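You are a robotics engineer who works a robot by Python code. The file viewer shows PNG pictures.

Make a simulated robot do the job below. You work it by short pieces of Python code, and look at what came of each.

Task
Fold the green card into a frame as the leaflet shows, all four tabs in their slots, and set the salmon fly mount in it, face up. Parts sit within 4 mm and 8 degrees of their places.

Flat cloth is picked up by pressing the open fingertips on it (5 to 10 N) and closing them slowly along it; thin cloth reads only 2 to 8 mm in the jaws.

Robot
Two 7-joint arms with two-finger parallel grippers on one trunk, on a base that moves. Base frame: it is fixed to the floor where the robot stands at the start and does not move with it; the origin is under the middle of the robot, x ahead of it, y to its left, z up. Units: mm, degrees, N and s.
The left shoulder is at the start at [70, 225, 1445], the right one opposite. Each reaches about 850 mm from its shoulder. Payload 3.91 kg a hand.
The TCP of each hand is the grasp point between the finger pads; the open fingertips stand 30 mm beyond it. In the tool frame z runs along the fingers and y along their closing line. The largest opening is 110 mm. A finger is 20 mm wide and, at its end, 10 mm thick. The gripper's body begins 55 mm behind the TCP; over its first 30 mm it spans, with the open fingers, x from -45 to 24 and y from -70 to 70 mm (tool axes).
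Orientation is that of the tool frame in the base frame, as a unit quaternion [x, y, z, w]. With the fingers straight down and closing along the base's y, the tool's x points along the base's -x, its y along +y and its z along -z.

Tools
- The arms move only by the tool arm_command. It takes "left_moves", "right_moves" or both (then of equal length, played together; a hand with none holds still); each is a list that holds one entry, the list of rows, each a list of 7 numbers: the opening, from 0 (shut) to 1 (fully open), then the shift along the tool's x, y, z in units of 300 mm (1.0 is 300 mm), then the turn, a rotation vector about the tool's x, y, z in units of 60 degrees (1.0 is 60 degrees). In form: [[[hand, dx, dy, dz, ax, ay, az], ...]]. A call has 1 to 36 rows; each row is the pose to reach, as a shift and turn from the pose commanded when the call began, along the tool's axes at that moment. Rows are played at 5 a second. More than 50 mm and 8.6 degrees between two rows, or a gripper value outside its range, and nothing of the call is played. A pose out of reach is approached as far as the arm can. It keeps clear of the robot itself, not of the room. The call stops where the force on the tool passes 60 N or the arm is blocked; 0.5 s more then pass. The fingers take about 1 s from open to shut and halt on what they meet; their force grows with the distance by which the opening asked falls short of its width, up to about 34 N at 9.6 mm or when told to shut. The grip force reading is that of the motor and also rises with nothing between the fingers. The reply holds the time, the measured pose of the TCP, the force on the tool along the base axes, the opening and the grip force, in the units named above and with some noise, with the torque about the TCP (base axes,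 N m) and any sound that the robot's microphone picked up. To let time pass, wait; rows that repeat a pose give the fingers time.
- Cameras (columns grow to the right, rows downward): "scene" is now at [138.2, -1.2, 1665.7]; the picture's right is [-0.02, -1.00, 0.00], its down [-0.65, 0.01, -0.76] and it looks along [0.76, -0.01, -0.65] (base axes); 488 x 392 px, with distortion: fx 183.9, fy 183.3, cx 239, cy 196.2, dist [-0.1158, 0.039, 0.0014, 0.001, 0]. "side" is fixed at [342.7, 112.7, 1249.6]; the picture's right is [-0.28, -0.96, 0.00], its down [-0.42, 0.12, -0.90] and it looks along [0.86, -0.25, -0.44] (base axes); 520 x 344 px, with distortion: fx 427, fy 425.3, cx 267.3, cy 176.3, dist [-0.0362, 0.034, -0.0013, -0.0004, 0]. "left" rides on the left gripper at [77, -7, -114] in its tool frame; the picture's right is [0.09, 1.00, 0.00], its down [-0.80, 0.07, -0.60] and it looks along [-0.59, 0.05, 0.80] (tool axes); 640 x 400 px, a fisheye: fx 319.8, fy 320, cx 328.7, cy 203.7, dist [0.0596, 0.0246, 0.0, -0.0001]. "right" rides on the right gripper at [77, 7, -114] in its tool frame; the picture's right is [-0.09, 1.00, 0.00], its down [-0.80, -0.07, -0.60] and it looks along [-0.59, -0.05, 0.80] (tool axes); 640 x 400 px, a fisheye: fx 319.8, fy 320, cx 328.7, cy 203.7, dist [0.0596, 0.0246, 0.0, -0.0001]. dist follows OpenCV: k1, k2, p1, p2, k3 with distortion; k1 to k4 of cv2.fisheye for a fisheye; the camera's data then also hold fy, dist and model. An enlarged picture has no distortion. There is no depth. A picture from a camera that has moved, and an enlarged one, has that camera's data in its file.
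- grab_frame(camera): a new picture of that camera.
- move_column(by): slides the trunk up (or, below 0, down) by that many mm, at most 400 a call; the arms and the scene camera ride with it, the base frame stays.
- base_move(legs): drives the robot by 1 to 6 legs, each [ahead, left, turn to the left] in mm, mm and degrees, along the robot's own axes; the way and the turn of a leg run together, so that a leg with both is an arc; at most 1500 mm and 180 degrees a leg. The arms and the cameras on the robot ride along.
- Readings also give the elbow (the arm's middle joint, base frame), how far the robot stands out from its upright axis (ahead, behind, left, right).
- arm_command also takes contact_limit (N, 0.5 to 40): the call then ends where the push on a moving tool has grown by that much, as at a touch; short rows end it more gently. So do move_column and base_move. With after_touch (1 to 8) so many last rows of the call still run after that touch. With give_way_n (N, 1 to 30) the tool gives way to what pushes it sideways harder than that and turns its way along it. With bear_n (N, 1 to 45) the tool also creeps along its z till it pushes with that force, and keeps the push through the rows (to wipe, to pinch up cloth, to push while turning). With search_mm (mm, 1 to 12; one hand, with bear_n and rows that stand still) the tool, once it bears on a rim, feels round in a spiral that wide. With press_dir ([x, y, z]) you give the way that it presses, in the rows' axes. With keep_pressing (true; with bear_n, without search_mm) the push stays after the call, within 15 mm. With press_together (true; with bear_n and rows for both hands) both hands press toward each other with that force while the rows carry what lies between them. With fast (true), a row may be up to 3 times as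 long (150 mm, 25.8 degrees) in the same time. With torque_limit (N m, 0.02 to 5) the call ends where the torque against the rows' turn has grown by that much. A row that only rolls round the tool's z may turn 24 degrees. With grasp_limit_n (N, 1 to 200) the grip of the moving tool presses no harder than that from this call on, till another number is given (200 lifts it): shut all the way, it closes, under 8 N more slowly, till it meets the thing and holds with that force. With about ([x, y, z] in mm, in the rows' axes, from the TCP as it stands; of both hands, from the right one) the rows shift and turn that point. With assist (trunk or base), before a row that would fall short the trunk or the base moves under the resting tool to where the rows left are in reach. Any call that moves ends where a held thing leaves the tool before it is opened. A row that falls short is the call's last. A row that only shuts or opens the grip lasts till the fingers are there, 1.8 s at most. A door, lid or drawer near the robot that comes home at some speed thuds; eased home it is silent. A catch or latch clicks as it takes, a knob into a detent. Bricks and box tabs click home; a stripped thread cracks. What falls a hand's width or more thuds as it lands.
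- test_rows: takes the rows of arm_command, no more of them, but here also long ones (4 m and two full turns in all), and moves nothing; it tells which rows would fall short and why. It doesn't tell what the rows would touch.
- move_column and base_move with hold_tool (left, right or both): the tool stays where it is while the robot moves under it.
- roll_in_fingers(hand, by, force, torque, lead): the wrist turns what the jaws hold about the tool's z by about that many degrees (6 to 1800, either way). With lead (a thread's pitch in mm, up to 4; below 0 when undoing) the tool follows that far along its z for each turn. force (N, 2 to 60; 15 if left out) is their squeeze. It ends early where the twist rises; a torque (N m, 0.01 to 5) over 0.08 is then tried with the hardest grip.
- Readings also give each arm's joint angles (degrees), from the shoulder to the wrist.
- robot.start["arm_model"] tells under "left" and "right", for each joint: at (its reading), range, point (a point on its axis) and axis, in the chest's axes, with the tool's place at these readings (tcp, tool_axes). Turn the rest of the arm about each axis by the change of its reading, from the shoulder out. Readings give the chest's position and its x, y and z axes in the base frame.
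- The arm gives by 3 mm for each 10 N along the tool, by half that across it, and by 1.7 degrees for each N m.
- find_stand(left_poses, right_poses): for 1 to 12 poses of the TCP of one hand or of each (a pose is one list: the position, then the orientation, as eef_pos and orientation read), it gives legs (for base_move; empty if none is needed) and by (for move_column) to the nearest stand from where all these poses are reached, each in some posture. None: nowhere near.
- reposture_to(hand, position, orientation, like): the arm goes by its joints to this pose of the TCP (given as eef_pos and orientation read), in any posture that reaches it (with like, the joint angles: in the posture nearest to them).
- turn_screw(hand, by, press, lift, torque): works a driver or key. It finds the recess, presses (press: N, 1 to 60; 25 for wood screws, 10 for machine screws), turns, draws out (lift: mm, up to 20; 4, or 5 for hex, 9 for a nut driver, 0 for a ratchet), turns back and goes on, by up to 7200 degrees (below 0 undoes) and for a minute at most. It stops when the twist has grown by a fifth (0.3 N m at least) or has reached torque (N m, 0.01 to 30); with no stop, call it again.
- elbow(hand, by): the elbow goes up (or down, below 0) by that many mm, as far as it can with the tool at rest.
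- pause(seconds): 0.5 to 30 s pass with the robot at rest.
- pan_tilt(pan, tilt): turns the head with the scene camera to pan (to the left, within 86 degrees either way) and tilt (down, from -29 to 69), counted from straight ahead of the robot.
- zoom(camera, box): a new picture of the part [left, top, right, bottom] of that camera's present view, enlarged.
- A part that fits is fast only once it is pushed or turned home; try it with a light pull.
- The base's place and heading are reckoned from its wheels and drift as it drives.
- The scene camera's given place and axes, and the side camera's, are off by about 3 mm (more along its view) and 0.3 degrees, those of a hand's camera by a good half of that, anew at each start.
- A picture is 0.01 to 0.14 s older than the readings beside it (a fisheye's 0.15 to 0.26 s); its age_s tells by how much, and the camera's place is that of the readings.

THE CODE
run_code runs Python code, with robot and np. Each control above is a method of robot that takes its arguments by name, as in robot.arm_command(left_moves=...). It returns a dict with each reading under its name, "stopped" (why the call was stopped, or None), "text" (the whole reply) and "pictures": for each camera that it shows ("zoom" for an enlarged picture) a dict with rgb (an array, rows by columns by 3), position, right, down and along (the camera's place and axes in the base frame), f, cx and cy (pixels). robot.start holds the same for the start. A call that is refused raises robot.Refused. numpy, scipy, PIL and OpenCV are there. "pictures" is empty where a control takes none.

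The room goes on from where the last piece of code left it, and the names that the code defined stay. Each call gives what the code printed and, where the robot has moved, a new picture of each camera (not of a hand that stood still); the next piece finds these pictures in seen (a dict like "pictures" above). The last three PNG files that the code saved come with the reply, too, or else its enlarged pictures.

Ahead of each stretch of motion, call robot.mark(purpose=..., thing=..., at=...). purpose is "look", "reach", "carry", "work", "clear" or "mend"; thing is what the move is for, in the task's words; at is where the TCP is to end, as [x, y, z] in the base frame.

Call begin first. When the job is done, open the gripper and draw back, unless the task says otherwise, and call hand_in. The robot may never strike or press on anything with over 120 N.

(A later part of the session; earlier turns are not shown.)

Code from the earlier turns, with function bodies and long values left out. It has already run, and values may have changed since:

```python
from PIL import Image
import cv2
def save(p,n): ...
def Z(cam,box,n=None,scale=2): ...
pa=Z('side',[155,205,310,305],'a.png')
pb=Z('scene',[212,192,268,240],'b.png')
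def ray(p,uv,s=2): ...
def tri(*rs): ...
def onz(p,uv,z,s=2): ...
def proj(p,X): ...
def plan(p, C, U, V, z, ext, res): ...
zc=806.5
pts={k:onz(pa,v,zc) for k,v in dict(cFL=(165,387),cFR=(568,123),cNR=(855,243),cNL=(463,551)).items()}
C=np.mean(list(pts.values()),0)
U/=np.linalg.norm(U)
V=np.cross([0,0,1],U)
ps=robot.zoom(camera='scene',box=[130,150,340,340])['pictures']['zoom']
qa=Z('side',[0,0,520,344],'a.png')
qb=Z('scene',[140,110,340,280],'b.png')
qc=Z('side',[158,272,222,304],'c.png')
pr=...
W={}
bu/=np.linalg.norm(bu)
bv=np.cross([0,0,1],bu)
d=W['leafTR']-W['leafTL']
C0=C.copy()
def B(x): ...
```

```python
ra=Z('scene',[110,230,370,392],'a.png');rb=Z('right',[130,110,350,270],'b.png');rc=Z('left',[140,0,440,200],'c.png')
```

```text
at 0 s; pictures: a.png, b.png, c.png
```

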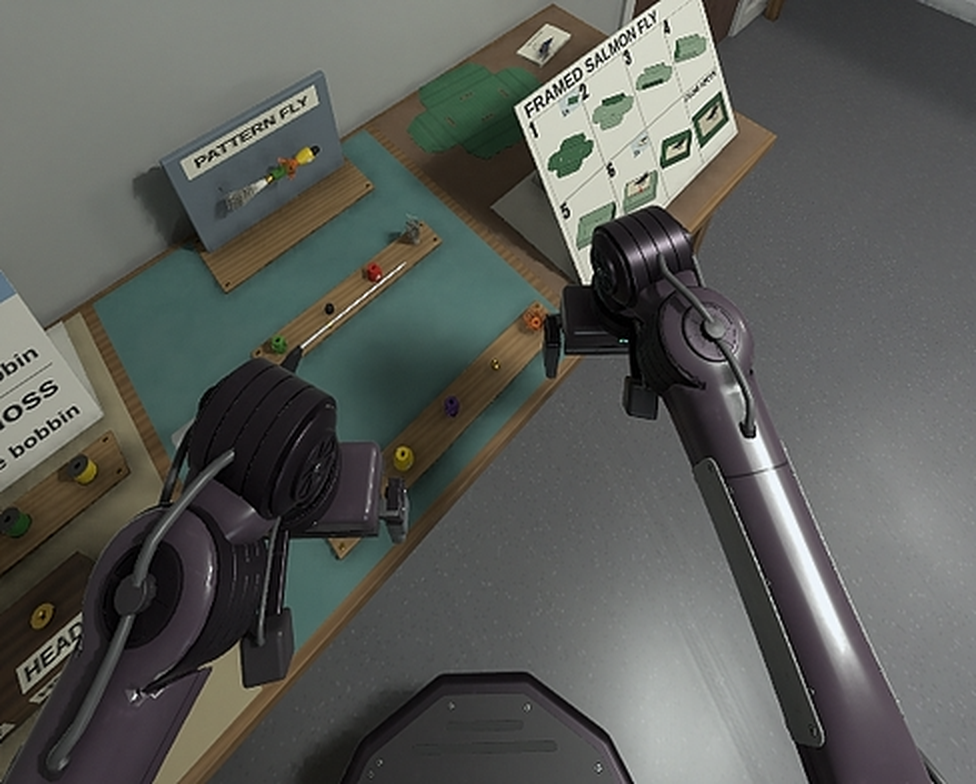

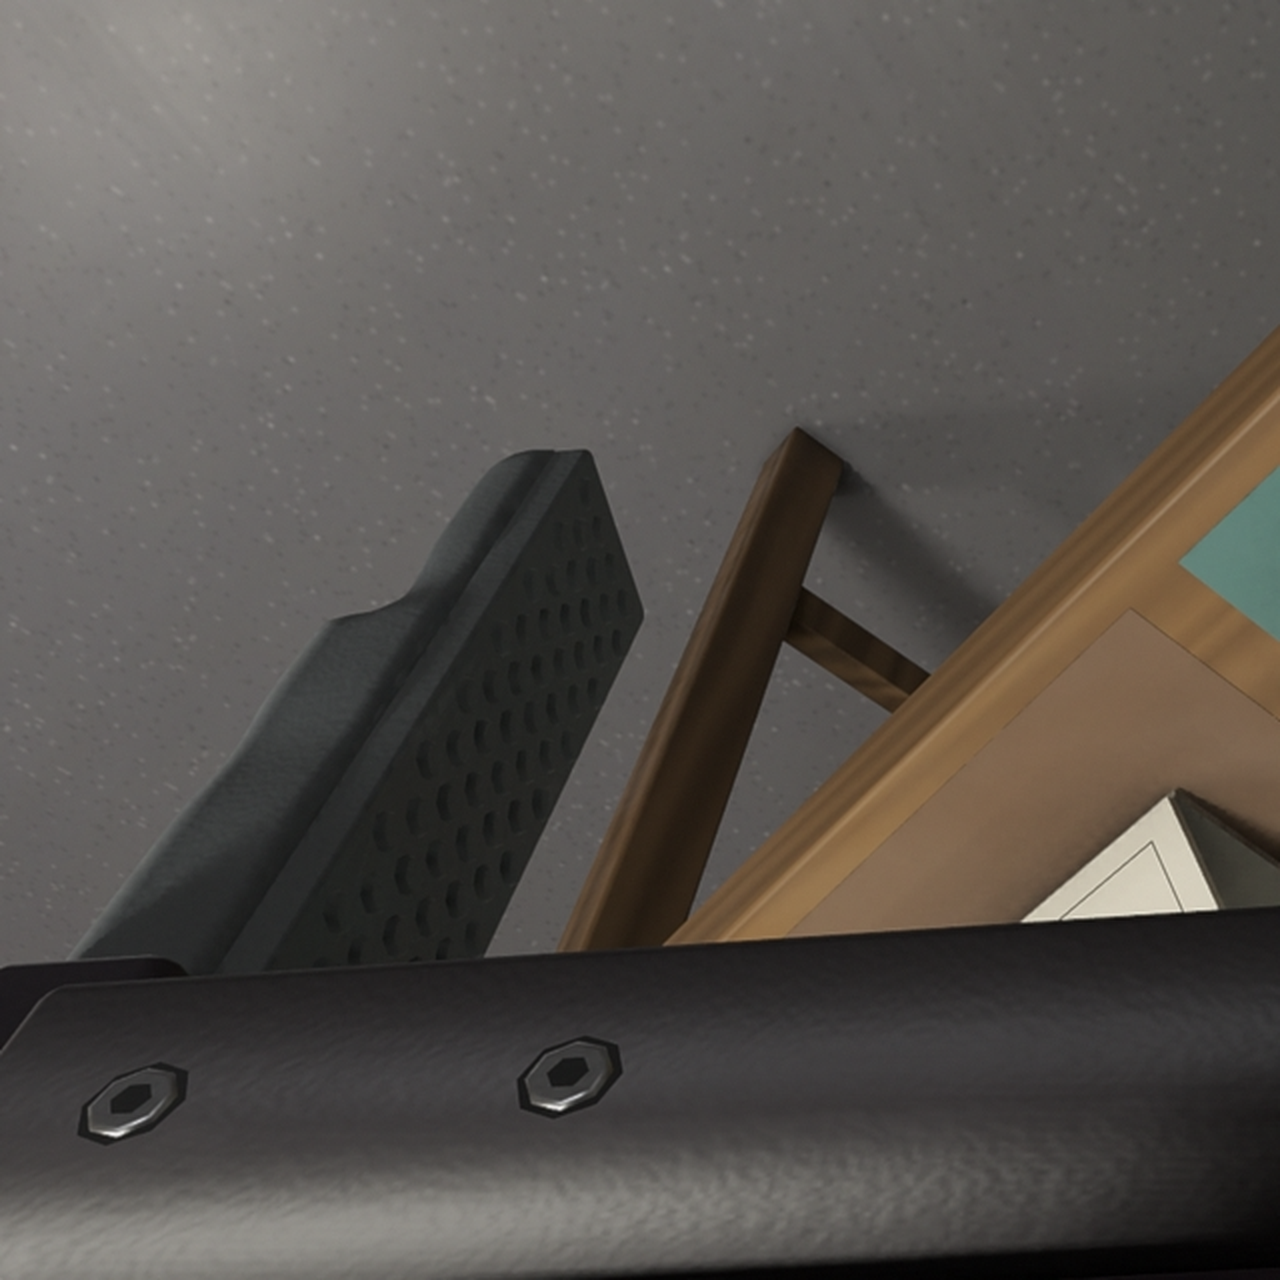

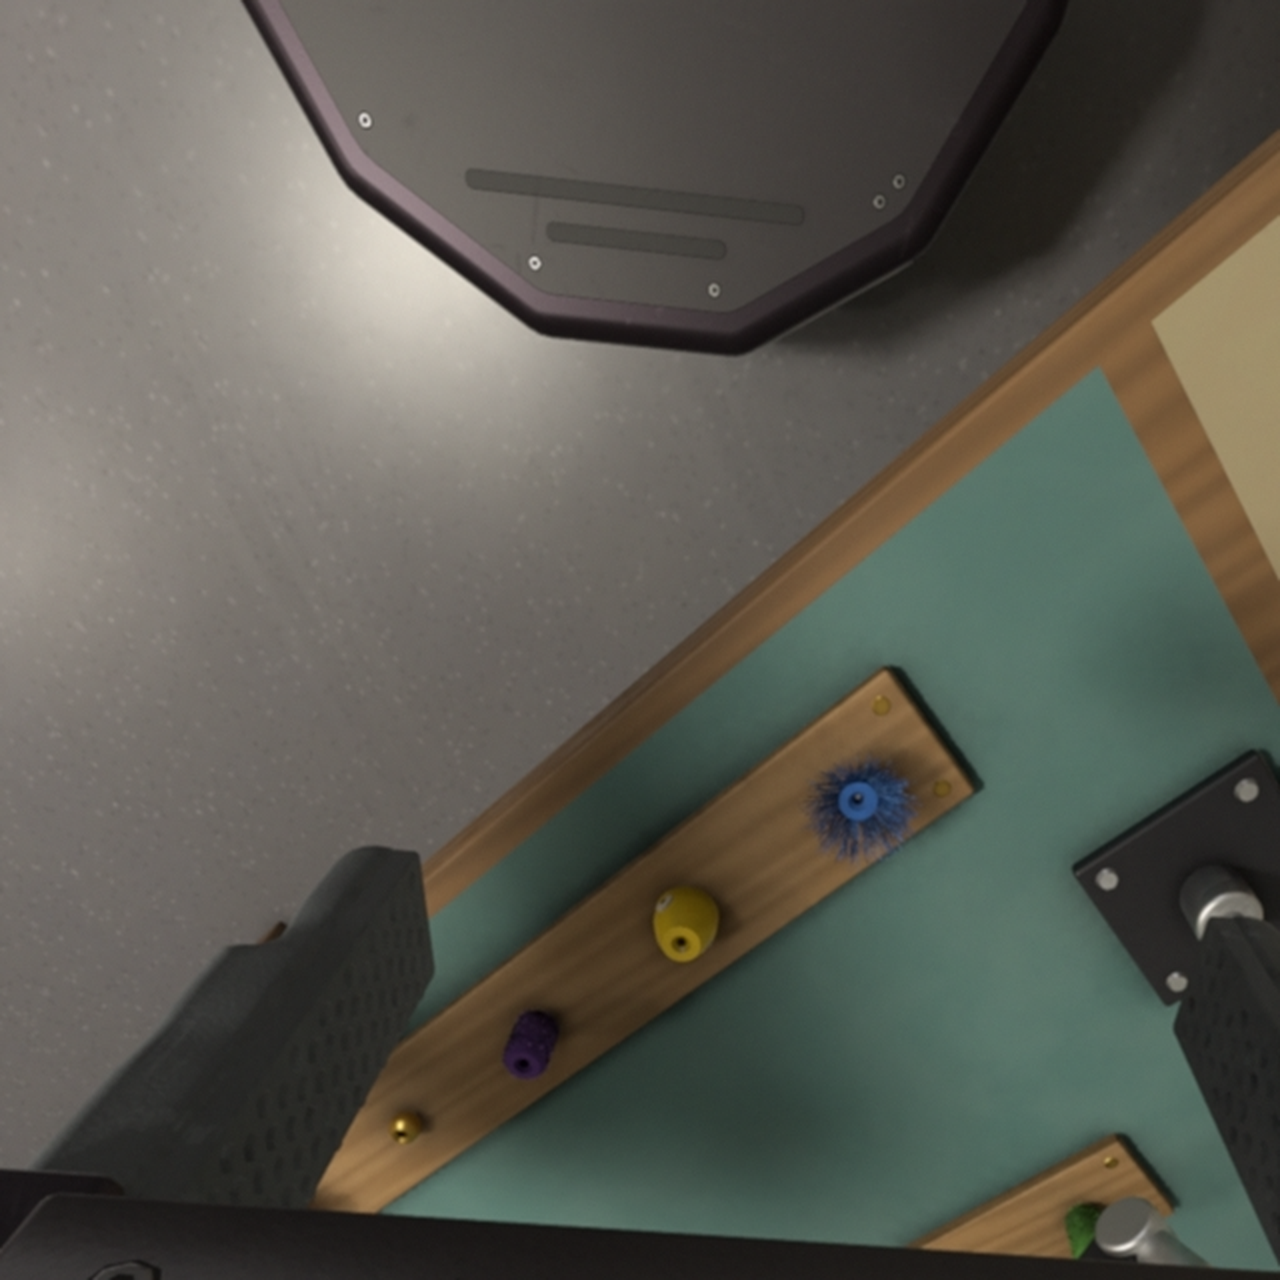

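```python
rd=Z('scene',[150,280,230,350],'a.png');re_=Z('scene',[245,240,320,310],'b.png');rf=Z('right',[410,110,570,250],'c.png')
```

```text
at 0 s; pictures: a.png, b.png, c.png
```

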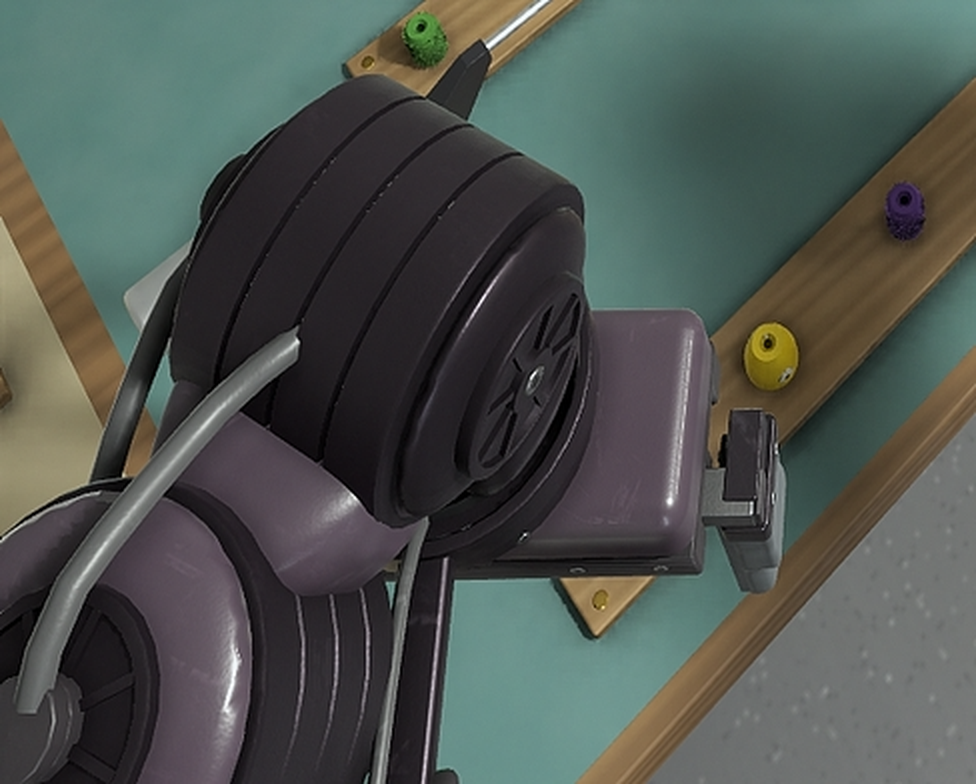

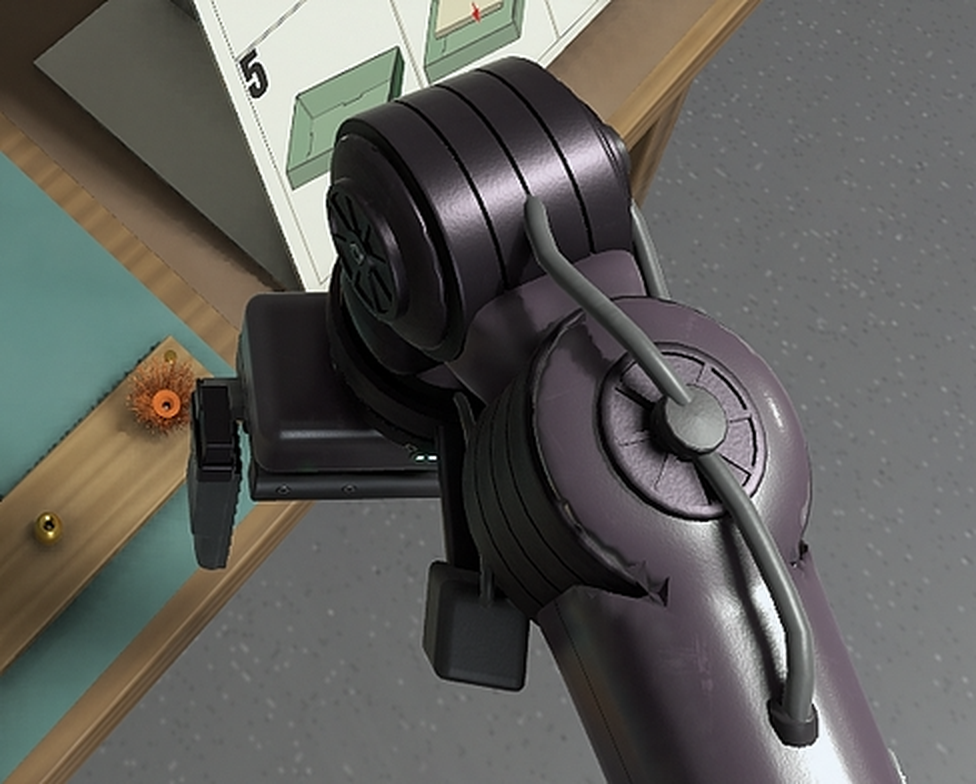

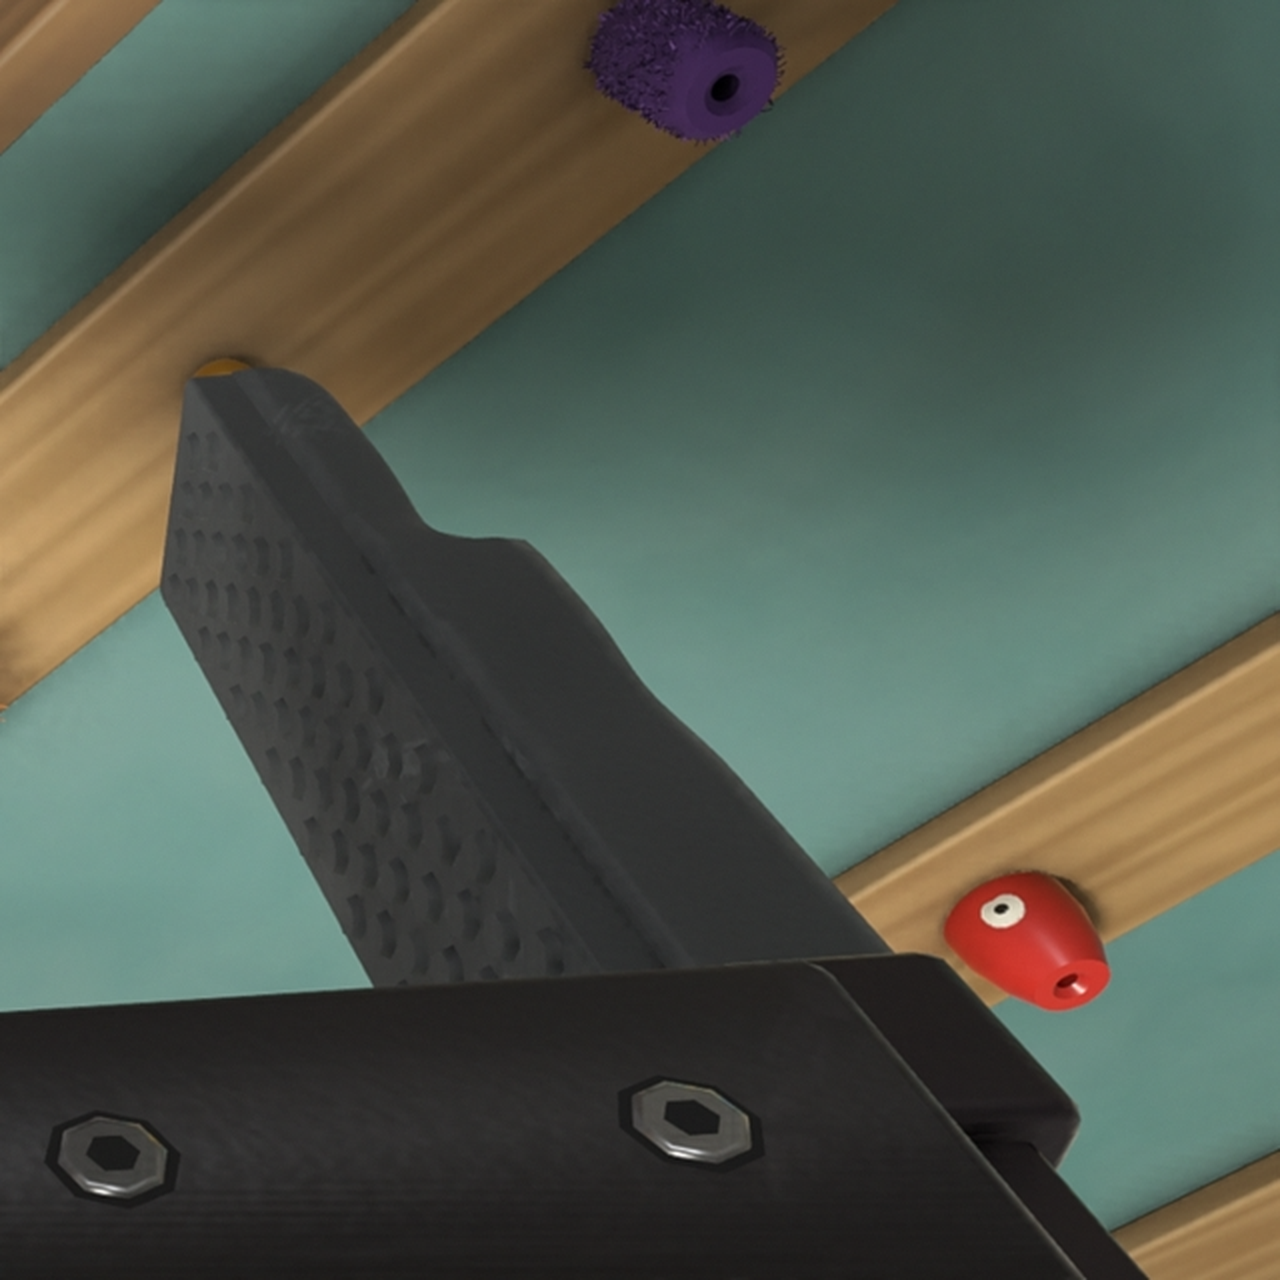

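```python
from scipy.spatial.transform import Rotation as Rot, Slerp
from scipy.optimize import least_squares
AM=robot.start['arm_model']
print('base screw',tri(ray(ra,(451,706)),ray(rc,(713,290))),tri(ray(ra,(528,707)),ray(rc,(535,263))))
print('leg foot',B(onz(rb,(797,428),0)),B(onz(rb,(842,462),0)),B(onz(rb,(765,465),0)))
print('front edge',B(onz(rb,(1270,350),805)),B(onz(rb,(680,940),805)),B(onz(rc,(1270,145),805)),B(onz(rc,(440,860),805)))
print('vise tip',B(tri(ray(rd,(470,50)),ray(rc,(1220,900)))[0]))
def rodr(a,t):
    K=np.array([[0,-a[2],a[1]],[a[2],0,-a[0]],[-a[1],a[0],0]]);return np.eye(3)+np.sin(t)*K+(1-np.cos(t))*K@K
AMn={h:dict(at=np.array(m['at']),pt=np.array(m['point']),ax=np.array(m['axis'])/np.linalg.norm(m['axis'],axis=1)[:,None],tcp=np.array(m['tcp']),R=Rot.from_matrix(np.array(m['tool_axes']).T).as_matrix(),rng=np.array(m['range'])) for h,m in AM.items()}
def fk(h,q):
    m=AMn[h];R=np.eye(3);t=np.zeros(3);P=[];A=[]
    for i in range(7):
        P.append(R@m['pt'][i]+t);A.append(R@m['ax'][i])
        Ri=rodr(m['ax'][i],np.radians(q[i]-m['at'][i]));t=R@(m['pt'][i]-Ri@m['pt'][i])+t;R=R@Ri
    return R@m['tcp']+t,R@m['R'],np.array(P),np.array(A)
RB=np.array([bu,bv,[0,0,1]]).T;OB=np.array([C0[0],C0[1],0])
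def segd(a,b,c,d,n=25):
    X=a+np.linspace(0,1,n)[:,None]*(b-a);t=np.clip((X-c)@(d-c)/((d-c)@(d-c)),0,1);return np.linalg.norm(X-c-t[:,None]*(d-c),axis=1).min()
LT0=np.array([-131,-212,1069.]);LT1=np.array([284,-212,1069.])
def toolR(x,z):
    z=np.array(z,float);z/=np.linalg.norm(z);x=np.array(x,float);x=x-z*(x@z);x/=np.linalg.norm(x);return np.array([x,np.cross(z,x),z]).T
def ik_all(h,p,R,stand,q2s=(0,15,30,45,60,80)):
    Rc=rodr([0,0,1],np.radians(stand[2]));oc=np.array([stand[0],stand[1],stand[3]])
    pl=Rc.T@(p-oc);Rl=Rc.T@R;m=AMn[h];out=[]
    for q2 in q2s:
        best=None
        for q7 in (-90,90):
            def f(x):
                q=np.insert(x,1,q2);a,b,_,_=fk(h,q);return np.r_[a-pl,200*Rot.from_matrix(b.T@Rl).as_rotvec()]
            s=least_squares(f,[20,0,60,0,-60,q7],bounds=(np.delete(m['rng'][:,0],1),np.delete(m['rng'][:,1],1)),max_nfev=40)
            if s.cost<0.5: best=s;break
        if best is not None:
            q=np.insert(best.x,1,q2);_,_,P,A=fk(h,q);P=P@Rc.T+oc
            out.append((q,P,min(segd(P[3],P[4],LT0,LT1),segd(P[4],P[5],LT0,LT1))))
    return out
s40=np.sin(np.radians(35));c40=np.cos(np.radians(35))
poses={'R near':('right',np.array([15,-80,835]),toolR([1,0,0],[0,0,-1])),'R far':('right',np.array([15,40,835]),toolR([1,0,0],[0,0,-1])),
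'R short':('right',np.array([106,-55,835]),toolR([0,1,0],[0,0,-1])),'R mount':('right',np.array([216,45,837]),toolR([1,0,0],[0,0,-1])),
'L hold':('left',np.array([-70,0,835]),toolR([-1,0,0],[s40,0,-c40])),'L short':('left',np.array([-106,-35,835]),toolR([0,1,0],[0,0,-1])),'R hold':('right',np.array([50,-50,835]),toolR([1,0,0],[-s40,0,-c40]))}
for stand in [(-30,-520,90,1400),(-30,-460,90,1445)]:
    print(stand)
    for k,(h,p,R) in poses.items():
        for q,P,d in ik_all(h,p,R,stand,(0,20,40)): print(k,q,'elb',P[3],round(d))
```

```text
base screw (array([218.9,  49.5, 273.8]), [np.float64(1.7075185025340984), np.float64(1.7075185025341104)]) (array([215.6, -66.4, 264.6]), [np.float64(0.9408972592930599), np.float64(0.9408972592930565)])
leg foot [ 279.8 -360.8    0. ] [ 280.3 -319.6    0. ] [ 321.5 -361.1    0. ]
front edge [-226.  -419.8  805. ] [  -8.1 -418.9  805. ] [-693. -415.  805.] [-385.6 -413.5  805. ]
vise tip [-539.4 -290.4  978.7]
(-30, -520, 90, 1400)
R near [ 10.6   0.  -26.1  70.2 -25.  -78.9 -39.7] elb [ 186.3 -379.2 1108.9] 7
R short [   7.2    0.   -12.5   73.2   -9.3  -80.2 -158.5] elb [ 190.8 -395.2 1105.2] 9
R short [ 32.9  20.  -50.6  61.4 -65.9 -48.7 -79.1] elb [ 283.2 -285.9 1166.2] 65
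R mount [ 27.8   0.    3.   46.3   5.2 -74.1 -97.7] elb [ 196.2 -294.9 1144.4] 43
L hold [ 31.5   0.   -4.2  32.1 -57.4 -44.3 -38. ] elb [-253.4 -278.5 1155.4] 126
L short [  17.4    0.   -21.2   61.7  -28.2  -76.6 -132.1] elb [-247.6 -344.6 1119.9] 69
R hold [ 17.4   0.    7.2  51.5 -66.1 -53.9 -36.9] elb [ 197.6 -343.7 1120.1] 10
R hold [ 28.3  20.  -40.4  53.6 -61.8 -15.1  -6. ] elb [ 285.5 -303.3 1155.5] 40
(-30, -460, 90, 1445)
R near [  0.2   0.  -30.   73.4  -0.5 -73.7 -59.6] elb [ 185.1 -374.1 1145.4] 6
R short [  -2.2    0.   -14.6   75.8    1.9  -73.8 -167.3] elb [ 190.1 -384.4 1144.8] 10
R short [ 16.6  20.  -40.9  68.5 -53.2 -57.  -93.8] elb [ 285.4 -295.8 1175.4] 61
R mount [ 16.5   0.    3.3  54.3   2.9 -70.9 -95.8] elb [ 196.3 -287.9 1163.5] 57
R mount [ 32.1  20.  -36.   42.  -52.7 -46.5 -21.7] elb [ 286.7 -226.9 1211.8] 119
L hold [ 19.6   0.   -3.9  41.2 -54.3 -43.3 -41.8] elb [-253.5 -273.2 1169.5] 129
L short [   6.1    0.   -23.8   67.4   -8.6  -72.9 -148.1] elb [-246.8 -342.1 1149.1] 59
R hold [  7.2   0.    6.   56.4 -60.7 -50.1 -43.3] elb [ 197.2 -334.8 1150.3] 9
R hold [ 16.7  20.  -35.5  57.9 -56.8 -18.2 -13. ] elb [ 286.8 -294.3 1176.4] 51
at 0 s; pictures: none, as the robot has not moved
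```

```python
def jac(h,q):
    p,R,P,A=fk(h,q);return p,R,P,A,np.vstack([np.cross(A,p-P).T,200*A.T])
def rv(R):
    v=np.array([R[2,1]-R[1,2],R[0,2]-R[2,0],R[1,0]-R[0,1]])/2;s=np.linalg.norm(v);c=(np.trace(R)-1)/2
    return v*(np.arctan2(s,c)/s if s>1e-9 else 1)
def ik(h,pl,Rl,q,n=30):
    q=np.array(q,float)
    for i in range(n):
        p,R,P,A,J=jac(h,q);e=np.r_[pl-p,200*rv(Rl@R.T)]
        if np.linalg.norm(e)<0.3: return q,P,A,J
        dq=np.degrees(J.T@np.linalg.solve(J@J.T+100*np.eye(6),e));q+=dq*min(1,25/np.abs(dq).max())
    return None
def chest(stand): return rodr([0,0,1],np.radians(stand[2])),np.array([stand[0],stand[1],stand[3]],float)
def boxd(X,lo,hi): return np.linalg.norm(np.maximum(0,np.maximum(lo-X,X-hi)),axis=-1)
def envd(X):
    # leaflet as prism along u
    du=np.maximum(0,np.maximum(-131-X[:,0],X[:,0]-284));Y=X[:,1:]
    def sd(a,b):
        a=np.array(a,float);b=np.array(b,float);t=np.clip((Y-a)@(b-a)/((b-a)@(b-a)),0,1);return np.linalg.norm(Y-a-t[:,None]*(b-a),axis=1)
    dl=np.hypot(du,sd((-210,1068),(-364,806)))
    dw=np.hypot(np.maximum(0,np.maximum(-55-X[:,0],X[:,0]-210)),sd((-185,806),(-270,960)))
    return np.stack([np.minimum(dl,dw),125-X[:,1],boxd(X,np.array([-510,40,805]),np.array([-252,66,1024])),boxd(X,np.array([-640,-330,805]),np.array([-380,-250,990]))],1)
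def spheres(P,A,p,R):
    L=lambda a,b,n:a+np.linspace(0,1,n)[:,None]*(b-a)
    X=[L(P[1],P[3],8),L(P[3],P[4],14),L(P[4]-A[4]*18,P[4]+A[4]*18,3),L(P[5]-A[5]*18,P[5]+A[5]*18,3),L(P[5],p-R[:,2]*110,3),[p+R@np.array([82,0,-122])],[p+R@np.array([x,y,z]) for x in(-35,14) for y in(-58,58) for z in(-65,-100)]]
    r=[50,40,45,45,45,25,12]
    return np.vstack(X),np.concatenate([[ri]*len(x) for x,ri in zip(X,r)])
def clear(h,q,Rc,oc):
    p,R,P,A=fk(h,q);X,r=spheres(P@Rc.T+oc,A@Rc.T,Rc@p+oc,Rc@R);return (envd(X)-r[:,None]).min(0)
def family(h,p,R,stand,step=8):
    Rc,oc=chest(stand);pl=Rc.T@(p-oc);Rl=Rc.T@R;rng=AMn[h]['rng'];out=[]
    s=None
    for q7 in(0,120,-120):
        s=ik(h,pl,Rl,[15,0,-15,60,-20,-70,q7],60)
        if s is not None: break
    if s is None: return out
    for sg in(1,-1):
        q,P,A,J=s;prev=np.array([0,0,-sg,0,0,0,0.])
        for i in range(28 if sg>0 else 8):
            qq=q.copy();qq[6]=(qq[6]+180)%360-180
            if np.all(qq>rng[:,0]+3) and np.all(qq<rng[:,1]-3) and (sg>0 or i>0): out.append((qq,Rc@P[3]+oc,clear(h,qq,Rc,oc)))
            n=np.linalg.svd(J)[2][-1];n*=np.sign(n@prev);prev=n
            t=ik(h,pl,Rl,q+n*step,8)
            if t is None: break
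            q,P,A,J=t
    return sorted(out,key=lambda o:-o[0][2])
import time
t0=time.time()
for stand in [(-30,-505,90,1445),(-150,-505,90,1445),(-250,-505,90,1445),(-30,-505,110,1445),(-150,-505,110,1445),(-30,-400,90,1445),(-150,-400,90,1445)]:
    print(stand)
    for k,(h,p,R) in poses.items():
        F=family(h,p,R,stand)
        if F:
            b=max(F,key=lambda o:o[2][0]);print('  ',k,b[0],b[1],b[2])
        else: print('  ',k,None)
print(time.time()-t0)
```

```text
(-30, -505, 90, 1445)
   R near [  64.9    1.9 -129.6   58.2  -43.7   -2.8   64.3] [ 189.5 -171.  1306.7] [ 74.6 135.  228.1 365. ]
   R far [ 45.3 -14.8 -15.5   6.   -1.8 -53.2 -67.3] [ 113.5 -218.5 1256.4] [ 93.1  15.2 205.6 416.2]
   R short [  62.1   16.5 -119.2   59.8  -45.4   -6.4  -42.1] [ 263.6 -183.4 1300.3] [104.3  73.  298.7 444.9]
   R mount [ 50.5   7.7 -48.4   6.4 -47.8 -31.1 -28.6] [ 220.6 -198.2 1265.4] [123.2  10.1 414.5 596.9]
   L hold [ 42.5  -0.8 -19.8   6.2 -51.6 -23.2 -41.7] [-244.1 -220.8 1237.5] [116.4  55.1  13.4 199.9]
   L short [  59.8    5.1 -116.5   46.6  -49.2   -4.   -42.7] [-263.4 -182.3 1287.1] [121.9  53.   95.1 269.2]
   R hold [  60.9   20.6 -130.7   57.3   -6.4   22.8   52.7] [ 286.6 -194.  1294.9] [ 77.7 105.  300.3 449. ]
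(-150, -505, 90, 1445)
   R near [  70.    17.7 -136.2   69.8  -35.3   -2.5   59.1] [ 153.  -169.9 1333.1] [ 74.6 135.  228.1 365. ]
   R far [ 49.5   1.5 -52.9   9.4 -47.5 -33.1 -19.3] [  67.2 -201.1 1260. ] [118.4  15.1 216.6 416.2]
   R short [  65.    30.1 -124.7   64.   -38.8   -1.4  -49.7] [ 211.5 -199.6 1322.4] [102.7  73.  298.7 444.9]
   R mount [  46.6    7.7   30.3    8.1   26.6  -49.8 -137.6] [ 125.3 -210.4 1255. ] [104.1  10.1 375.8 522. ]
   L hold [ 40.3 -17.9  25.3   6.   -7.6 -45.1 -93. ] [-290.8 -237.3 1237.7] [105.5  55.2  26.4 183. ]
   L short [ 45.8 -17.7 -65.   10.6 -45.  -37.5 -87.7] [-266.4 -230.6 1256.4] [105.6  53.1  78.1 232.1]
   R hold [  58.7   32.8 -126.    55.   -10.1   31.9   40.3] [ 224.2 -220.6 1300.2] [ 71.4 105.  300.3 449. ]
(-250, -505, 90, 1445)
   R near [ 48.2  39.4 -93.6  67.3 -48.8 -17.   22.5] [ 150.3 -256.1 1281.9] [ 74.6 135.  228.1 365. ]
   R far [ 50.8   9.1 -53.    5.8 -49.5 -26.7 -26.4] [   6.9 -198.3 1266.2] [123.5  15.2 214.5 416.2]
   R short [  64.4   38.4 -125.8   59.3  -35.4    5.2  -59.5] [ 148.6 -221.3 1329.2] [100.6  73.  298.7 444.9]
   R mount None
   L hold None
   L short None
   R hold [ 34.   21.5  19.    8.5 -61.9 -48.1 -70.8] [  91.3 -267.1 1226.7] [ 14.6 105.1 300.2 448.9]
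(-30, -505, 110, 1445)
   R near [ 26.8  34.3 -63.5  74.5 -55.3 -40.1  34.6] [ 261.  -194.9 1219.3] [ 74.6 124.8 228.1 365. ]
   R far [  59.7   22.  -112.3   47.6  -46.7   -0.3   51.2] [ 165.2 -104.4 1295.2] [179.6  15.  208.  416.3]
   R short [  66.5   40.2 -130.2   79.9  -32.8   -9.3  -28.4] [ 256.6 -101.4 1338.4] [107.7  73.  298.7 444.9]
   R mount [  63.2   44.6 -125.6   57.7  -33.3    8.3   44.2] [ 278.5 -112.6 1333.7] [185.   10.  408.9 597. ]
   L hold None
   L short None
   R hold [  45.3   50.4 -106.8   73.5  -10.    13.9   40.9] [ 315.5 -156.  1296.4] [ 91.3 105.  300.3 449. ]
(-150, -505, 110, 1445)
   R near [ 14.5  49.2 -53.1  81.7 -50.8 -34.2  23.9] [ 220.5 -230.6 1246.9] [ 74.6 135.  228.1 365. ]
   R far [  58.8   38.8 -112.5   57.3  -41.9    0.    43.6] [ 131.4 -111.7 1312. ] [179.6  15.  209.6 416.3]
   R short [  65.3   54.9 -132.6   80.3  -26.1   -5.2  -41.8] [ 206.  -131.5 1356.1] [104.3  73.  298.7 444.9]
   R mount [  63.8   49.  -140.8   50.1  -19.4   21.1   45.1] [ 182.6 -122.6 1340.4] [176.7  10.  397.9 569.5]
   L hold None
   L short None
   R hold [  41.4   60.1 -106.9   69.4   -7.3   26.    35. ] [ 237.9 -179.8 1316.9] [ 86.8 105.  300.3 449. ]
(-30, -400, 90, 1445)
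   R near [ 30.7  20.2 -79.2  76.1 -55.6 -47.3  34.7] [ 280.5 -181.9 1199.6] [ 74.6 121.6 228.1 365. ]
   R far [  66.7   -1.3 -135.3   55.   -40.9    2.8   67.3] [ 174.   -63.1 1314. ] [179.6  15.  205.4 416.3]
   R short [  72.4   14.7 -143.7   84.   -31.   -11.9  -18.5] [ 259.7  -58.1 1341.5] [110.4  73.  298.7 444.9]
   R mount [  71.8   24.9 -139.7   67.5  -31.1    2.9   52.1] [ 309.9  -73.7 1344.5] [185.   10.  408.8 597. ]
   L hold [ 18.1  19.4 -43.9  60.5 -52.  -16.9  -6.9] [-341.4 -229.2 1176.7] [148.3  55.   -0.2 141.8]
   L short [  68.6    8.  -136.2   75.5  -38.1   -9.9  -18.1] [-283.   -59.5 1323.2] [128.8  53.   95.1 269.2]
   R hold [  64.2   26.2 -141.9   78.8    4.2    7.4   54.9] [ 316.6  -92.2 1311.8] [ 91.3 105.  300.3 449. ]
(-150, -400, 90, 1445)
   R near [ 28.3  38.8 -77.   85.8 -50.9 -40.7  26.2] [ 248.1 -211.7 1231.1] [ 74.6 132.4 228.1 365. ]
   R far [  72.    13.9 -141.7   66.9  -32.2    2.1   62.7] [ 135.5  -57.6 1340.1] [179.6  15.  206.  416.3]
   R short [  72.1   34.4 -142.9   86.5  -26.5  -11.5  -37.3] [ 234.8  -95.5 1352.3] [105.4  73.  298.7 444.9]
   R mount [  66.6   38.9 -130.6   60.8  -32.7    6.6   32.7] [ 251.8 -114.7 1337.3] [185.   10.  407.1 593.8]
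   L hold [ 15.   -1.3 -31.2  50.6 -44.8 -33.6 -22.6] [-358.  -238.  1160.5] [148.3  55.    7.8 119.2]
   L short [  59.7   -8.1 -125.7   56.3  -48.9   -9.6  -19.4] [-316.4  -84.  1287.1] [128.4  53.   95.1 269.2]
   R hold [  50.5   48.  -115.1   76.7  -14.9   17.4   27.8] [ 285.9 -172.6 1302.5] [ 91.3 105.  300.3 449. ]
1.2362778186798096
at 0 s; pictures: none, as the robot has not moved
```

```python
rg=Z('left',[130,0,470,40],'a.png',1);print({k:v for k,v in rg.items() if k!='rgb'})
rh=Z('scene',[150,350,330,392],'b.png',2);print({k:v for k,v in rh.items() if k!='rgb'})
```

```text
{'position': array([ 201.3,  122. , 1164.6]), 'right': array([-0.1,  1. , -0. ]), 'down': array([0.8, 0.1, 0.6]), 'along': array([ 0.6,  0.1, -0.8]), 'f': 488.6, 'cx': 383.2, 'cy': 651.0, 'age_s': 0.178}
{'position': array([ 138.2,   -1.2, 1665.7]), 'right': array([-0., -1.,  0.]), 'down': array([-0.6,  0. , -0.8]), 'along': array([ 0.8, -0. , -0.6]), 'f': 457.3, 'cx': 242.1, 'cy': -147.2, 'age_s': 0.049}
at 0 s; pictures: a.png, b.png
```

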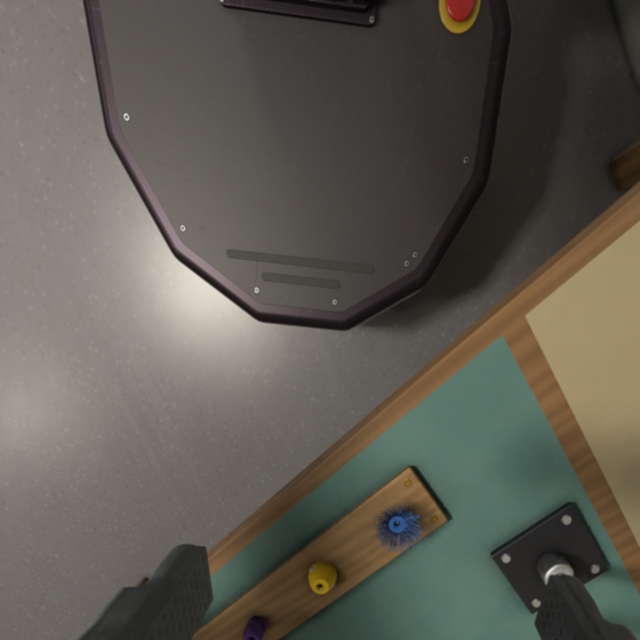

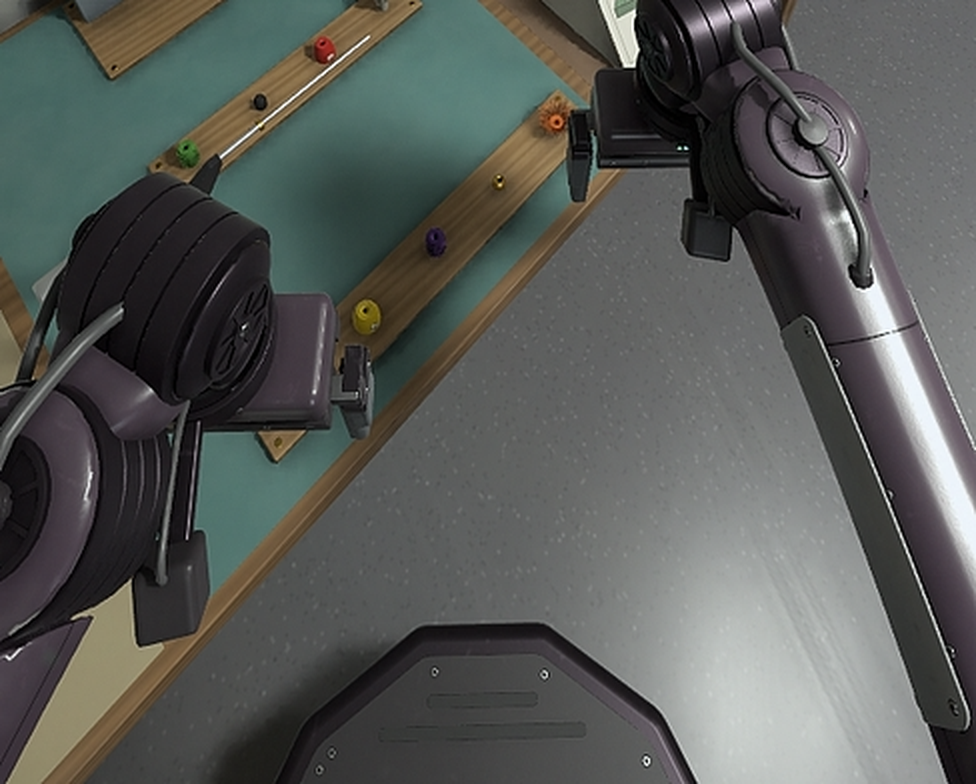

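```python
for uv in[(222,8),(376,25),(460,10),(257,290),(334,302),(300,326)]: print(onz(rg,uv,270,1))
print('other leg',B(onz(rg,(615,165),0,1)),B(onz(rg,(620,190),0,1)))
for stand in [(-60,-440,90,1445),(-60,-440,90,1380)]:
    print(stand)
    for k,(h,p,R) in poses.items():
        F=family(h,p,R,stand,12)
        print(k)
        for b in F[::2]: print('    ',b[0].round(),b[1].round(),b[2][:3].round())
```

```text
. -99.  60. -54. -25. -47.] [-326. -146. 1252.] [123.  53.  89.]
     [  58.    8. -115.   61.  -50.  -15.  -35.] [-311. -123. 1280.] [125.  53.  95.]
     [  65.    4. -130.   63.  -43.   -6.  -24.] [-288. -105. 1309.] [124.  53.  95.]
R hold
     [  4. -18.  35.  66. -48. -73. -78.] [  85. -337. 1158.] [-31. 105. 300.]
     [  3. -10.  27.  63. -59. -66. -62.] [ 120. -337. 1150.] [-36. 105. 300.]
     [  3.  -2.  15.  60. -64. -55. -48.] [ 160. -335. 1147.] [-36. 105. 300.]
     [  5.   7.   1.  60. -66. -43. -36.] [ 201. -329. 1150.] [-23. 105. 300.]
     [  7.  15. -14.  61. -63. -31. -25.] [ 239. -317. 1159.] [-10. 105. 300.]
     [ 11.  23. -30.  62. -59. -19. -15.] [ 272. -300. 1174.] [  7. 105. 300.]
     [ 17.  29. -46.  64. -53. -10.  -6.] [ 299. -279. 1193.] [ 27. 105. 300.]
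     [ 25.  34. -62.  67. -46.  -1.   4.] [ 317. -255. 1214.] [ 46. 105. 300.]
     [ 34.  36. -79.  68. -38.   5.  14.] [ 327. -230. 1236.] [ 64. 105. 300.]
     [ 43.  37. -96.  70. -28.  10.  24.] [ 330. -204. 1259.] [ 79. 105. 300.]
     [  51.   35. -112.   71.  -18.   13.   34.] [ 324. -178. 1281.] [ 88. 105. 300.]
     [  59.   32. -128.   72.   -7.   15.   45.] [ 310. -152. 1301.] [ 89. 105. 300.]
     [  66.   26. -143.   72.    5.   15.   57.] [ 287. -129. 1318.] [ 85. 105. 300.]
(-60, -440, 90, 1380)
R near
     [ -4.   6. -23.  91. -39. -83. -28.] [ 191. -374. 1081.] [-36. 135. 228.]
     [ -5.   6. -24.  92. -30. -84. -36.] [ 188. -382. 1081.] [-37. 135. 228.]
     [ -7.   5. -24.  92. -22. -84. -44.] [ 185. -388. 1081.] [-31. 135. 228.]
     [  3.   9. -26.  86. -62. -79.  -2.] [ 205. -340. 1084.] [-33. 135. 228.]
     [ -8.   4. -28.  93.   5. -84. -67.] [ 175. -398. 1081.] [-37. 135. 228.]
     [  6.  11. -29.  85. -68. -76.   6.] [ 214. -324. 1088.] [-38. 135. 228.]
     [ 14.  16. -40.  83. -74. -68.  21.] [ 238. -288. 1101.] [-21. 133. 228.]
     [ 23.  22. -54.  83. -74. -57.  32.] [ 261. -249. 1123.] [  3. 121. 228.]
     [ 34.  25. -70.  84. -71. -47.  42.] [ 275. -210. 1152.] [ 34. 115. 228.]
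     [ 45.  26. -86.  85. -67. -37.  50.] [ 279. -174. 1186.] [ 73. 114. 228.]
     [  57.   24. -102.   87.  -61.  -28.   58.] [ 271. -140. 1222.] [ 75. 116. 228.]
     [  67.   20. -118.   88.  -54.  -20.   67.] [ 251. -111. 1261.] [ 75. 121. 228.]
     [  77.   13. -132.   90.  -45.  -13.   76.] [ 219.  -88. 1300.] [ 75. 127. 228.]
R far
     [ 14.  -2. -19.  69. -22. -82. -49.] [ 151. -282. 1094.] [-27.  15. 209.]
     [ 15.  -0. -19.  67. -30. -81. -41.] [ 156. -275. 1096.] [-25.  15. 211.]
     [ 12.  -5. -20.  70.   4. -82. -74.] [ 133. -294. 1092.] [-33.  15. 205.]
     [ 17.   1. -20.  66. -38. -79. -33.] [ 162. -266. 1099.] [-22.  15. 213.]
     [ 22.   4. -25.  62. -53. -75. -16.] [ 175. -243. 1109.] [ -8.  15. 218.]
     [ 28.   7. -34.  58. -63. -67.  -1.] [ 191. -217. 1125.] [  7.  15. 222.]
     [ 35.  11. -47.  56. -68. -55.  12.] [ 205. -189. 1145.] [ 30.  15. 218.]
     [ 43.  13. -63.  55. -69. -43.  22.] [ 215. -164. 1170.] [ 62.  15. 215.]
     [ 51.  14. -79.  56. -67. -31.  32.] [ 220. -141. 1197.] [ 96.  12. 213.]
     [ 59.  14. -95.  58. -63. -19.  41.] [ 217. -120. 1226.] [132.  13. 210.]
     [  67.   12. -111.   60.  -57.   -8.   51.] [ 207. -102. 1256.] [167.  15. 208.]
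     [  74.    8. -126.   63.  -49.    2.   61.] [ 189.  -88. 1287.] [180.  15. 206.]
     [  80.    2. -141.   66.  -39.   10.   72.] [ 164.  -79. 1315.] [178.  15. 205.]
R short
     [  -6.    6.   -6.   91.  -44.  -83. -130.] [ 193. -383. 1081.] [-32.  73. 299.]
     [  -2.    9.   -8.   88.  -59.  -80. -113.] [ 209. -364. 1083.] [-38.  73. 299.]
     [  3.  14. -14.  85. -71. -74. -96.] [ 235. -339. 1090.] [-38.  73. 299.]
     [  9.  22. -26.  84. -75. -65. -82.] [ 270. -309. 1106.] [-21.  73. 299.]
     [ 18.  30. -41.  85. -74. -55. -71.] [ 302. -278. 1130.] [  4.  73. 299.]
     [ 28.  35. -57.  86. -70. -45. -63.] [ 324. -245. 1159.] [ 33.  73. 299.]
     [ 39.  38. -74.  87. -66. -37. -55.] [ 335. -213. 1190.] [ 65.  73. 299.]
     [ 51.  38. -91.  88. -61. -29. -48.] [ 336. -182. 1223.] [ 95.  73. 299.]
     [  62.   36. -108.   89.  -54.  -22.  -40.] [ 327. -152. 1257.] [105.  73. 299.]
     [  73.   31. -124.   90.  -47.  -15.  -32.] [ 308. -123. 1292.] [107.  73. 299.]
     [  82.   24. -140.   92.  -37.   -9.  -23.] [ 275.  -98. 1326.] [108.  73. 299.]
R mount
     [  9.   4.   8.  74. -22. -83. -76.] [ 189. -305. 1088.] [-30.  10. 406.]
     [  9.   3.   8.  74. -14. -83. -84.] [ 183. -307. 1087.] [-30.  10. 405.]
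     [  9.   2.   7.  75.  -5. -84. -92.] [ 176. -308. 1087.] [-31.  10. 405.]
     [ 14.  12.   4.  67. -54. -77. -43.] [ 227. -282. 1100.] [-20.  10. 411.]
     [ 18.  18.  -5.  64. -65. -70. -27.] [ 255. -265. 1114.] [ -7.  10. 415.]
     [ 23.  24. -18.  62. -70. -59. -14.] [ 284. -248. 1134.] [ 15.  10. 419.]
     [ 29.  31. -34.  61. -70. -47.  -4.] [ 308. -231. 1157.] [ 42.  10. 422.]
     [ 36.  35. -51.  62. -69. -36.   5.] [ 326. -212. 1184.] [ 72.  10. 422.]
     [ 45.  38. -68.  63. -65. -26.  13.] [ 337. -193. 1211.] [101.  10. 419.]
     [ 54.  39. -86.  65. -61. -16.  20.] [ 340. -173. 1239.] [128.  10. 417.]
     [  64.   39. -104.   67.  -55.   -8.   29.] [ 337. -154. 1267.] [151.  10. 414.]
     [  73.   36. -121.   69.  -47.    0.   37.] [ 327. -134. 1295.] [170.  10. 412.]
     [  80.   31. -137.   71.  -38.    7.   47.] [ 308. -115. 1322.] [183.  10. 410.]
L hold
     [  7. -17.  15.  67. -54. -70. -51.] [-203. -317. 1096.] [43. 55. 23.]
     [  9.  -9.   6.  64. -63. -61. -35.] [-241. -305. 1091.] [71. 55. 24.]
     [ 12.  -0.  -7.  63. -65. -49. -22.] [-282. -290. 1091.] [101.  55.  12.]
     [ 16.   8. -22.  64. -64. -37. -11.] [-321. -272. 1099.] [127.  55.   2.]
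     [ 22.  16. -37.  65. -61. -26.  -1.] [-354. -249. 1115.] [148.  55.  -4.]
     [ 29.  21. -53.  67. -55. -15.   9.] [-379. -224. 1136.] [148.  55. -11.]
     [ 37.  25. -70.  69. -48.  -7.  19.] [-396. -198. 1162.] [148.  55. -10.]
     [ 46.  27. -86.  71. -40.   1.  29.] [-403. -172. 1191.] [148.  55.  -4.]
     [  55.   27. -102.   72.  -31.    6.   39.] [-402. -147. 1220.] [148.  55.   3.]
     [  64.   24. -118.   74.  -20.   10.   50.] [-391. -124. 1250.] [148.  55.   8.]
     [  72.   19. -133.   75.   -9.   12.   61.] [-370. -104. 1277.] [148.  55.  11.]
L short
     [   6.    2.  -25.   80.  -39.  -83. -116.] [-289. -324. 1084.] [58. 53. 89.]
     [   8.    3.  -26.   78.  -47.  -81. -108.] [-293. -314. 1086.] [65. 53. 78.]
     [ 13.   6. -30.  75. -61. -77. -91.] [-304. -288. 1093.] [80. 53. 58.]
     [ 20.  10. -39.  72. -70. -69. -76.] [-322. -256. 1106.] [99. 53. 47.]
     [ 28.  14. -53.  71. -73. -58. -63.] [-341. -221. 1127.] [117.  53.  50.]
     [ 38.  17. -68.  72. -71. -46. -53.] [-353. -187. 1154.] [121.  53.  62.]
     [ 48.  18. -84.  73. -68. -35. -44.] [-357. -155. 1186.] [123.  53.  78.]
     [  58.   16. -100.   74.  -62.  -24.  -35.] [-351. -126. 1222.] [125.  53.  94.]
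     [  67.   13. -115.   76.  -56.  -15.  -26.] [-334. -102. 1259.] [128.  53.  95.]
     [  76.    7. -130.   78.  -47.   -6.  -16.] [-307.  -85. 1296.] [124.  53.  95.]
     [  83.   -0. -144.   80.  -36.    1.   -5.] [-271.  -77. 1329.] [114.  53.  95.]
R hold
     [  6. -19.  39.  74. -80. -81. -47.] [  79. -328. 1096.] [-38. 105. 300.]
     [  3.  11.  -1.  75. -78. -43. -17.] [ 220. -339. 1087.] [-33. 105. 300.]
     [  5.  21. -16.  77. -72. -31.  -9.] [ 267. -327. 1101.] [-31. 105. 300.]
     [ 10.  30. -31.  79. -64. -20.  -1.] [ 306. -308. 1123.] [-19. 105. 300.]
     [ 18.  37. -47.  81. -57. -11.   7.] [ 336. -283. 1149.] [  4. 105. 300.]
     [ 27.  42. -64.  83. -48.  -4.  15.] [ 354. -257. 1177.] [ 30. 105. 300.]
     [ 38.  45. -81.  84. -40.   2.  22.] [ 363. -230. 1205.] [ 52. 105. 300.]
     [ 49.  45. -98.  86. -31.   6.  30.] [ 364. -203. 1232.] [ 71. 105. 300.]
     [  60.   43. -114.   87.  -21.    9.   38.] [ 357. -176. 1259.] [ 86. 105. 300.]
     [  70.   39. -131.   87.  -11.   11.   47.] [ 341. -148. 1285.] [ 91. 105. 300.]
at 0 s; pictures: none, as the robot has not moved
```

```python
for uv in[(222,8),(376,25),(460,10),(257,290),(334,302),(300,326)]: print(onz(rg,uv,270,1))
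print('other leg',B(onz(rg,(615,165),0,1)),B(onz(rg,(620,190),0,1)))
rg=Z('left',[60,0,540,30],'a.png',1)
def Q(Rb): return Rot.from_matrix(RB@Rb).as_quat()
def Wp(p): return RB@np.asarray(p,float)+OB
r=robot.test_rows(right_moves=[[[1,0,0,-0.5,0,0,0]]]);print(r['text'])
```

```text
[-44.6 -87.9 270. ]
[-47.5  90.3 270. ]
[-67.  186.2 270. ]
[216.4 -64.8 270. ]
[220.9  48.6 270. ]
[255.3  -2.3 270. ]
other leg [-1010.4  -358.8     0. ] [-1005.1  -323.3     0. ]
right hand would fall short: row 1 (row 1: the arm would meet the robot's body; short by 120.0 mm and 0.0 degrees; another posture of the arm reaches the last pose; with assist the robot looks for a place from which the rows are in reach)
at 0 s; pictures: scene, side, a.png
```

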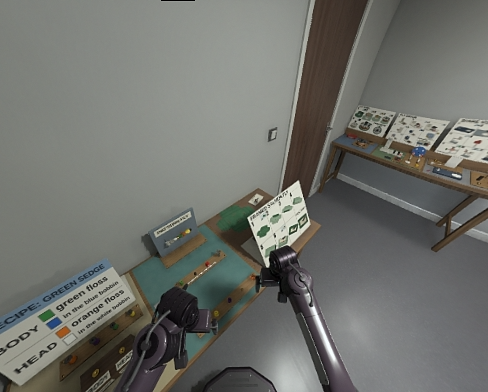

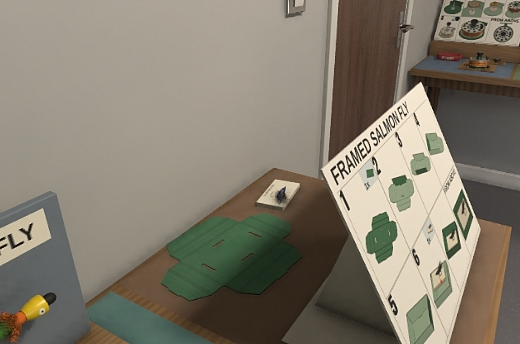

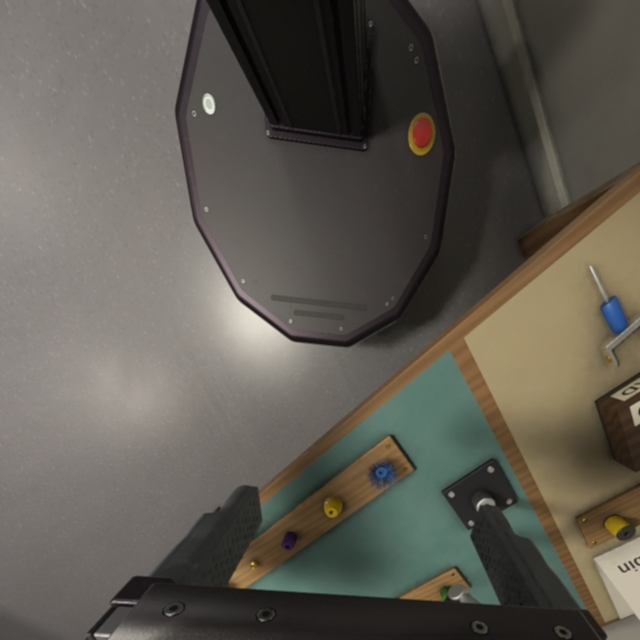

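```python
ri=Z('scene',[305,130,488,270],'a.png',2)
for stand in [(-60,-440,90,1445),(-120,-440,90,1445)]:
    print(stand)
    for k,(h,p,R) in poses.items():
        F=[b for b in family(h,p,R,stand,8) if b[2][0]>35]
        print(k,*([F[0][0].round(),F[0][1].round(),F[0][2][:3].round(),F[-1][0][2].round()] if F else []))
```

```text
(-60, -440, 90, 1445)
R near [ 22.  20. -60.  72. -55. -53.  16.] [ 252. -254. 1183.] [ 37. 135. 228.] -142.0
R far [ 22.   1. -28.  50. -28. -67. -38.] [ 161. -246. 1173.] [ 39.  15. 211.] -141.0
R short [ 19.  28. -50.  74. -56. -49. -84.] [ 295. -272. 1193.] [ 41.  73. 299.] -143.0
R mount [ 19.  17. -11.  52. -44. -61. -44.] [ 249. -261. 1179.] [ 41.  10. 411.] -141.0
L hold [ 10. -16.  17.  53. -37. -62. -71.] [-209. -301. 1163.] [47. 55. 23.] -142.0
L short [  12.    6.  -36.   65.  -34.  -69. -113.] [-303. -293. 1156.] [71. 53. 85.] -142.0
R hold [ 22.  32. -57.  66. -48.  -4.   1.] [ 312. -263. 1207.] [ 40. 105. 300.] -143.0
(-120, -440, 90, 1445)
R near [ 19.  28. -56.  77. -55. -50.  12.] [ 231. -272. 1192.] [ 36. 135. 228.] -141.0
R far [ 20.   7. -24.  54. -36. -65. -35.] [ 135. -253. 1171.] [ 37.  15. 212.] -139.0
R short [ 15.  34. -44.  75. -56. -46. -90.] [ 262. -291. 1202.] [ 41.  73. 299.] -140.0
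R mount [ 17.  17.  -0.  50. -38. -64. -60.] [ 192. -267. 1178.] [ 36.  10. 407.] -140.0
L hold [ 12. -19.  10.  49. -28. -58. -71.] [-251. -296. 1170.] [71. 55. 23.] -141.0
L short [  17.   -1.  -42.   58.  -30.  -68. -111.] [-328. -273. 1162.] [83. 53. 83.] -139.0
R hold [ 18.  35. -46.  63. -55.  -3.  -8.] [ 265. -281. 1208.] [ 35. 105. 300.] -139.0
at 0 s; pictures: a.png
```

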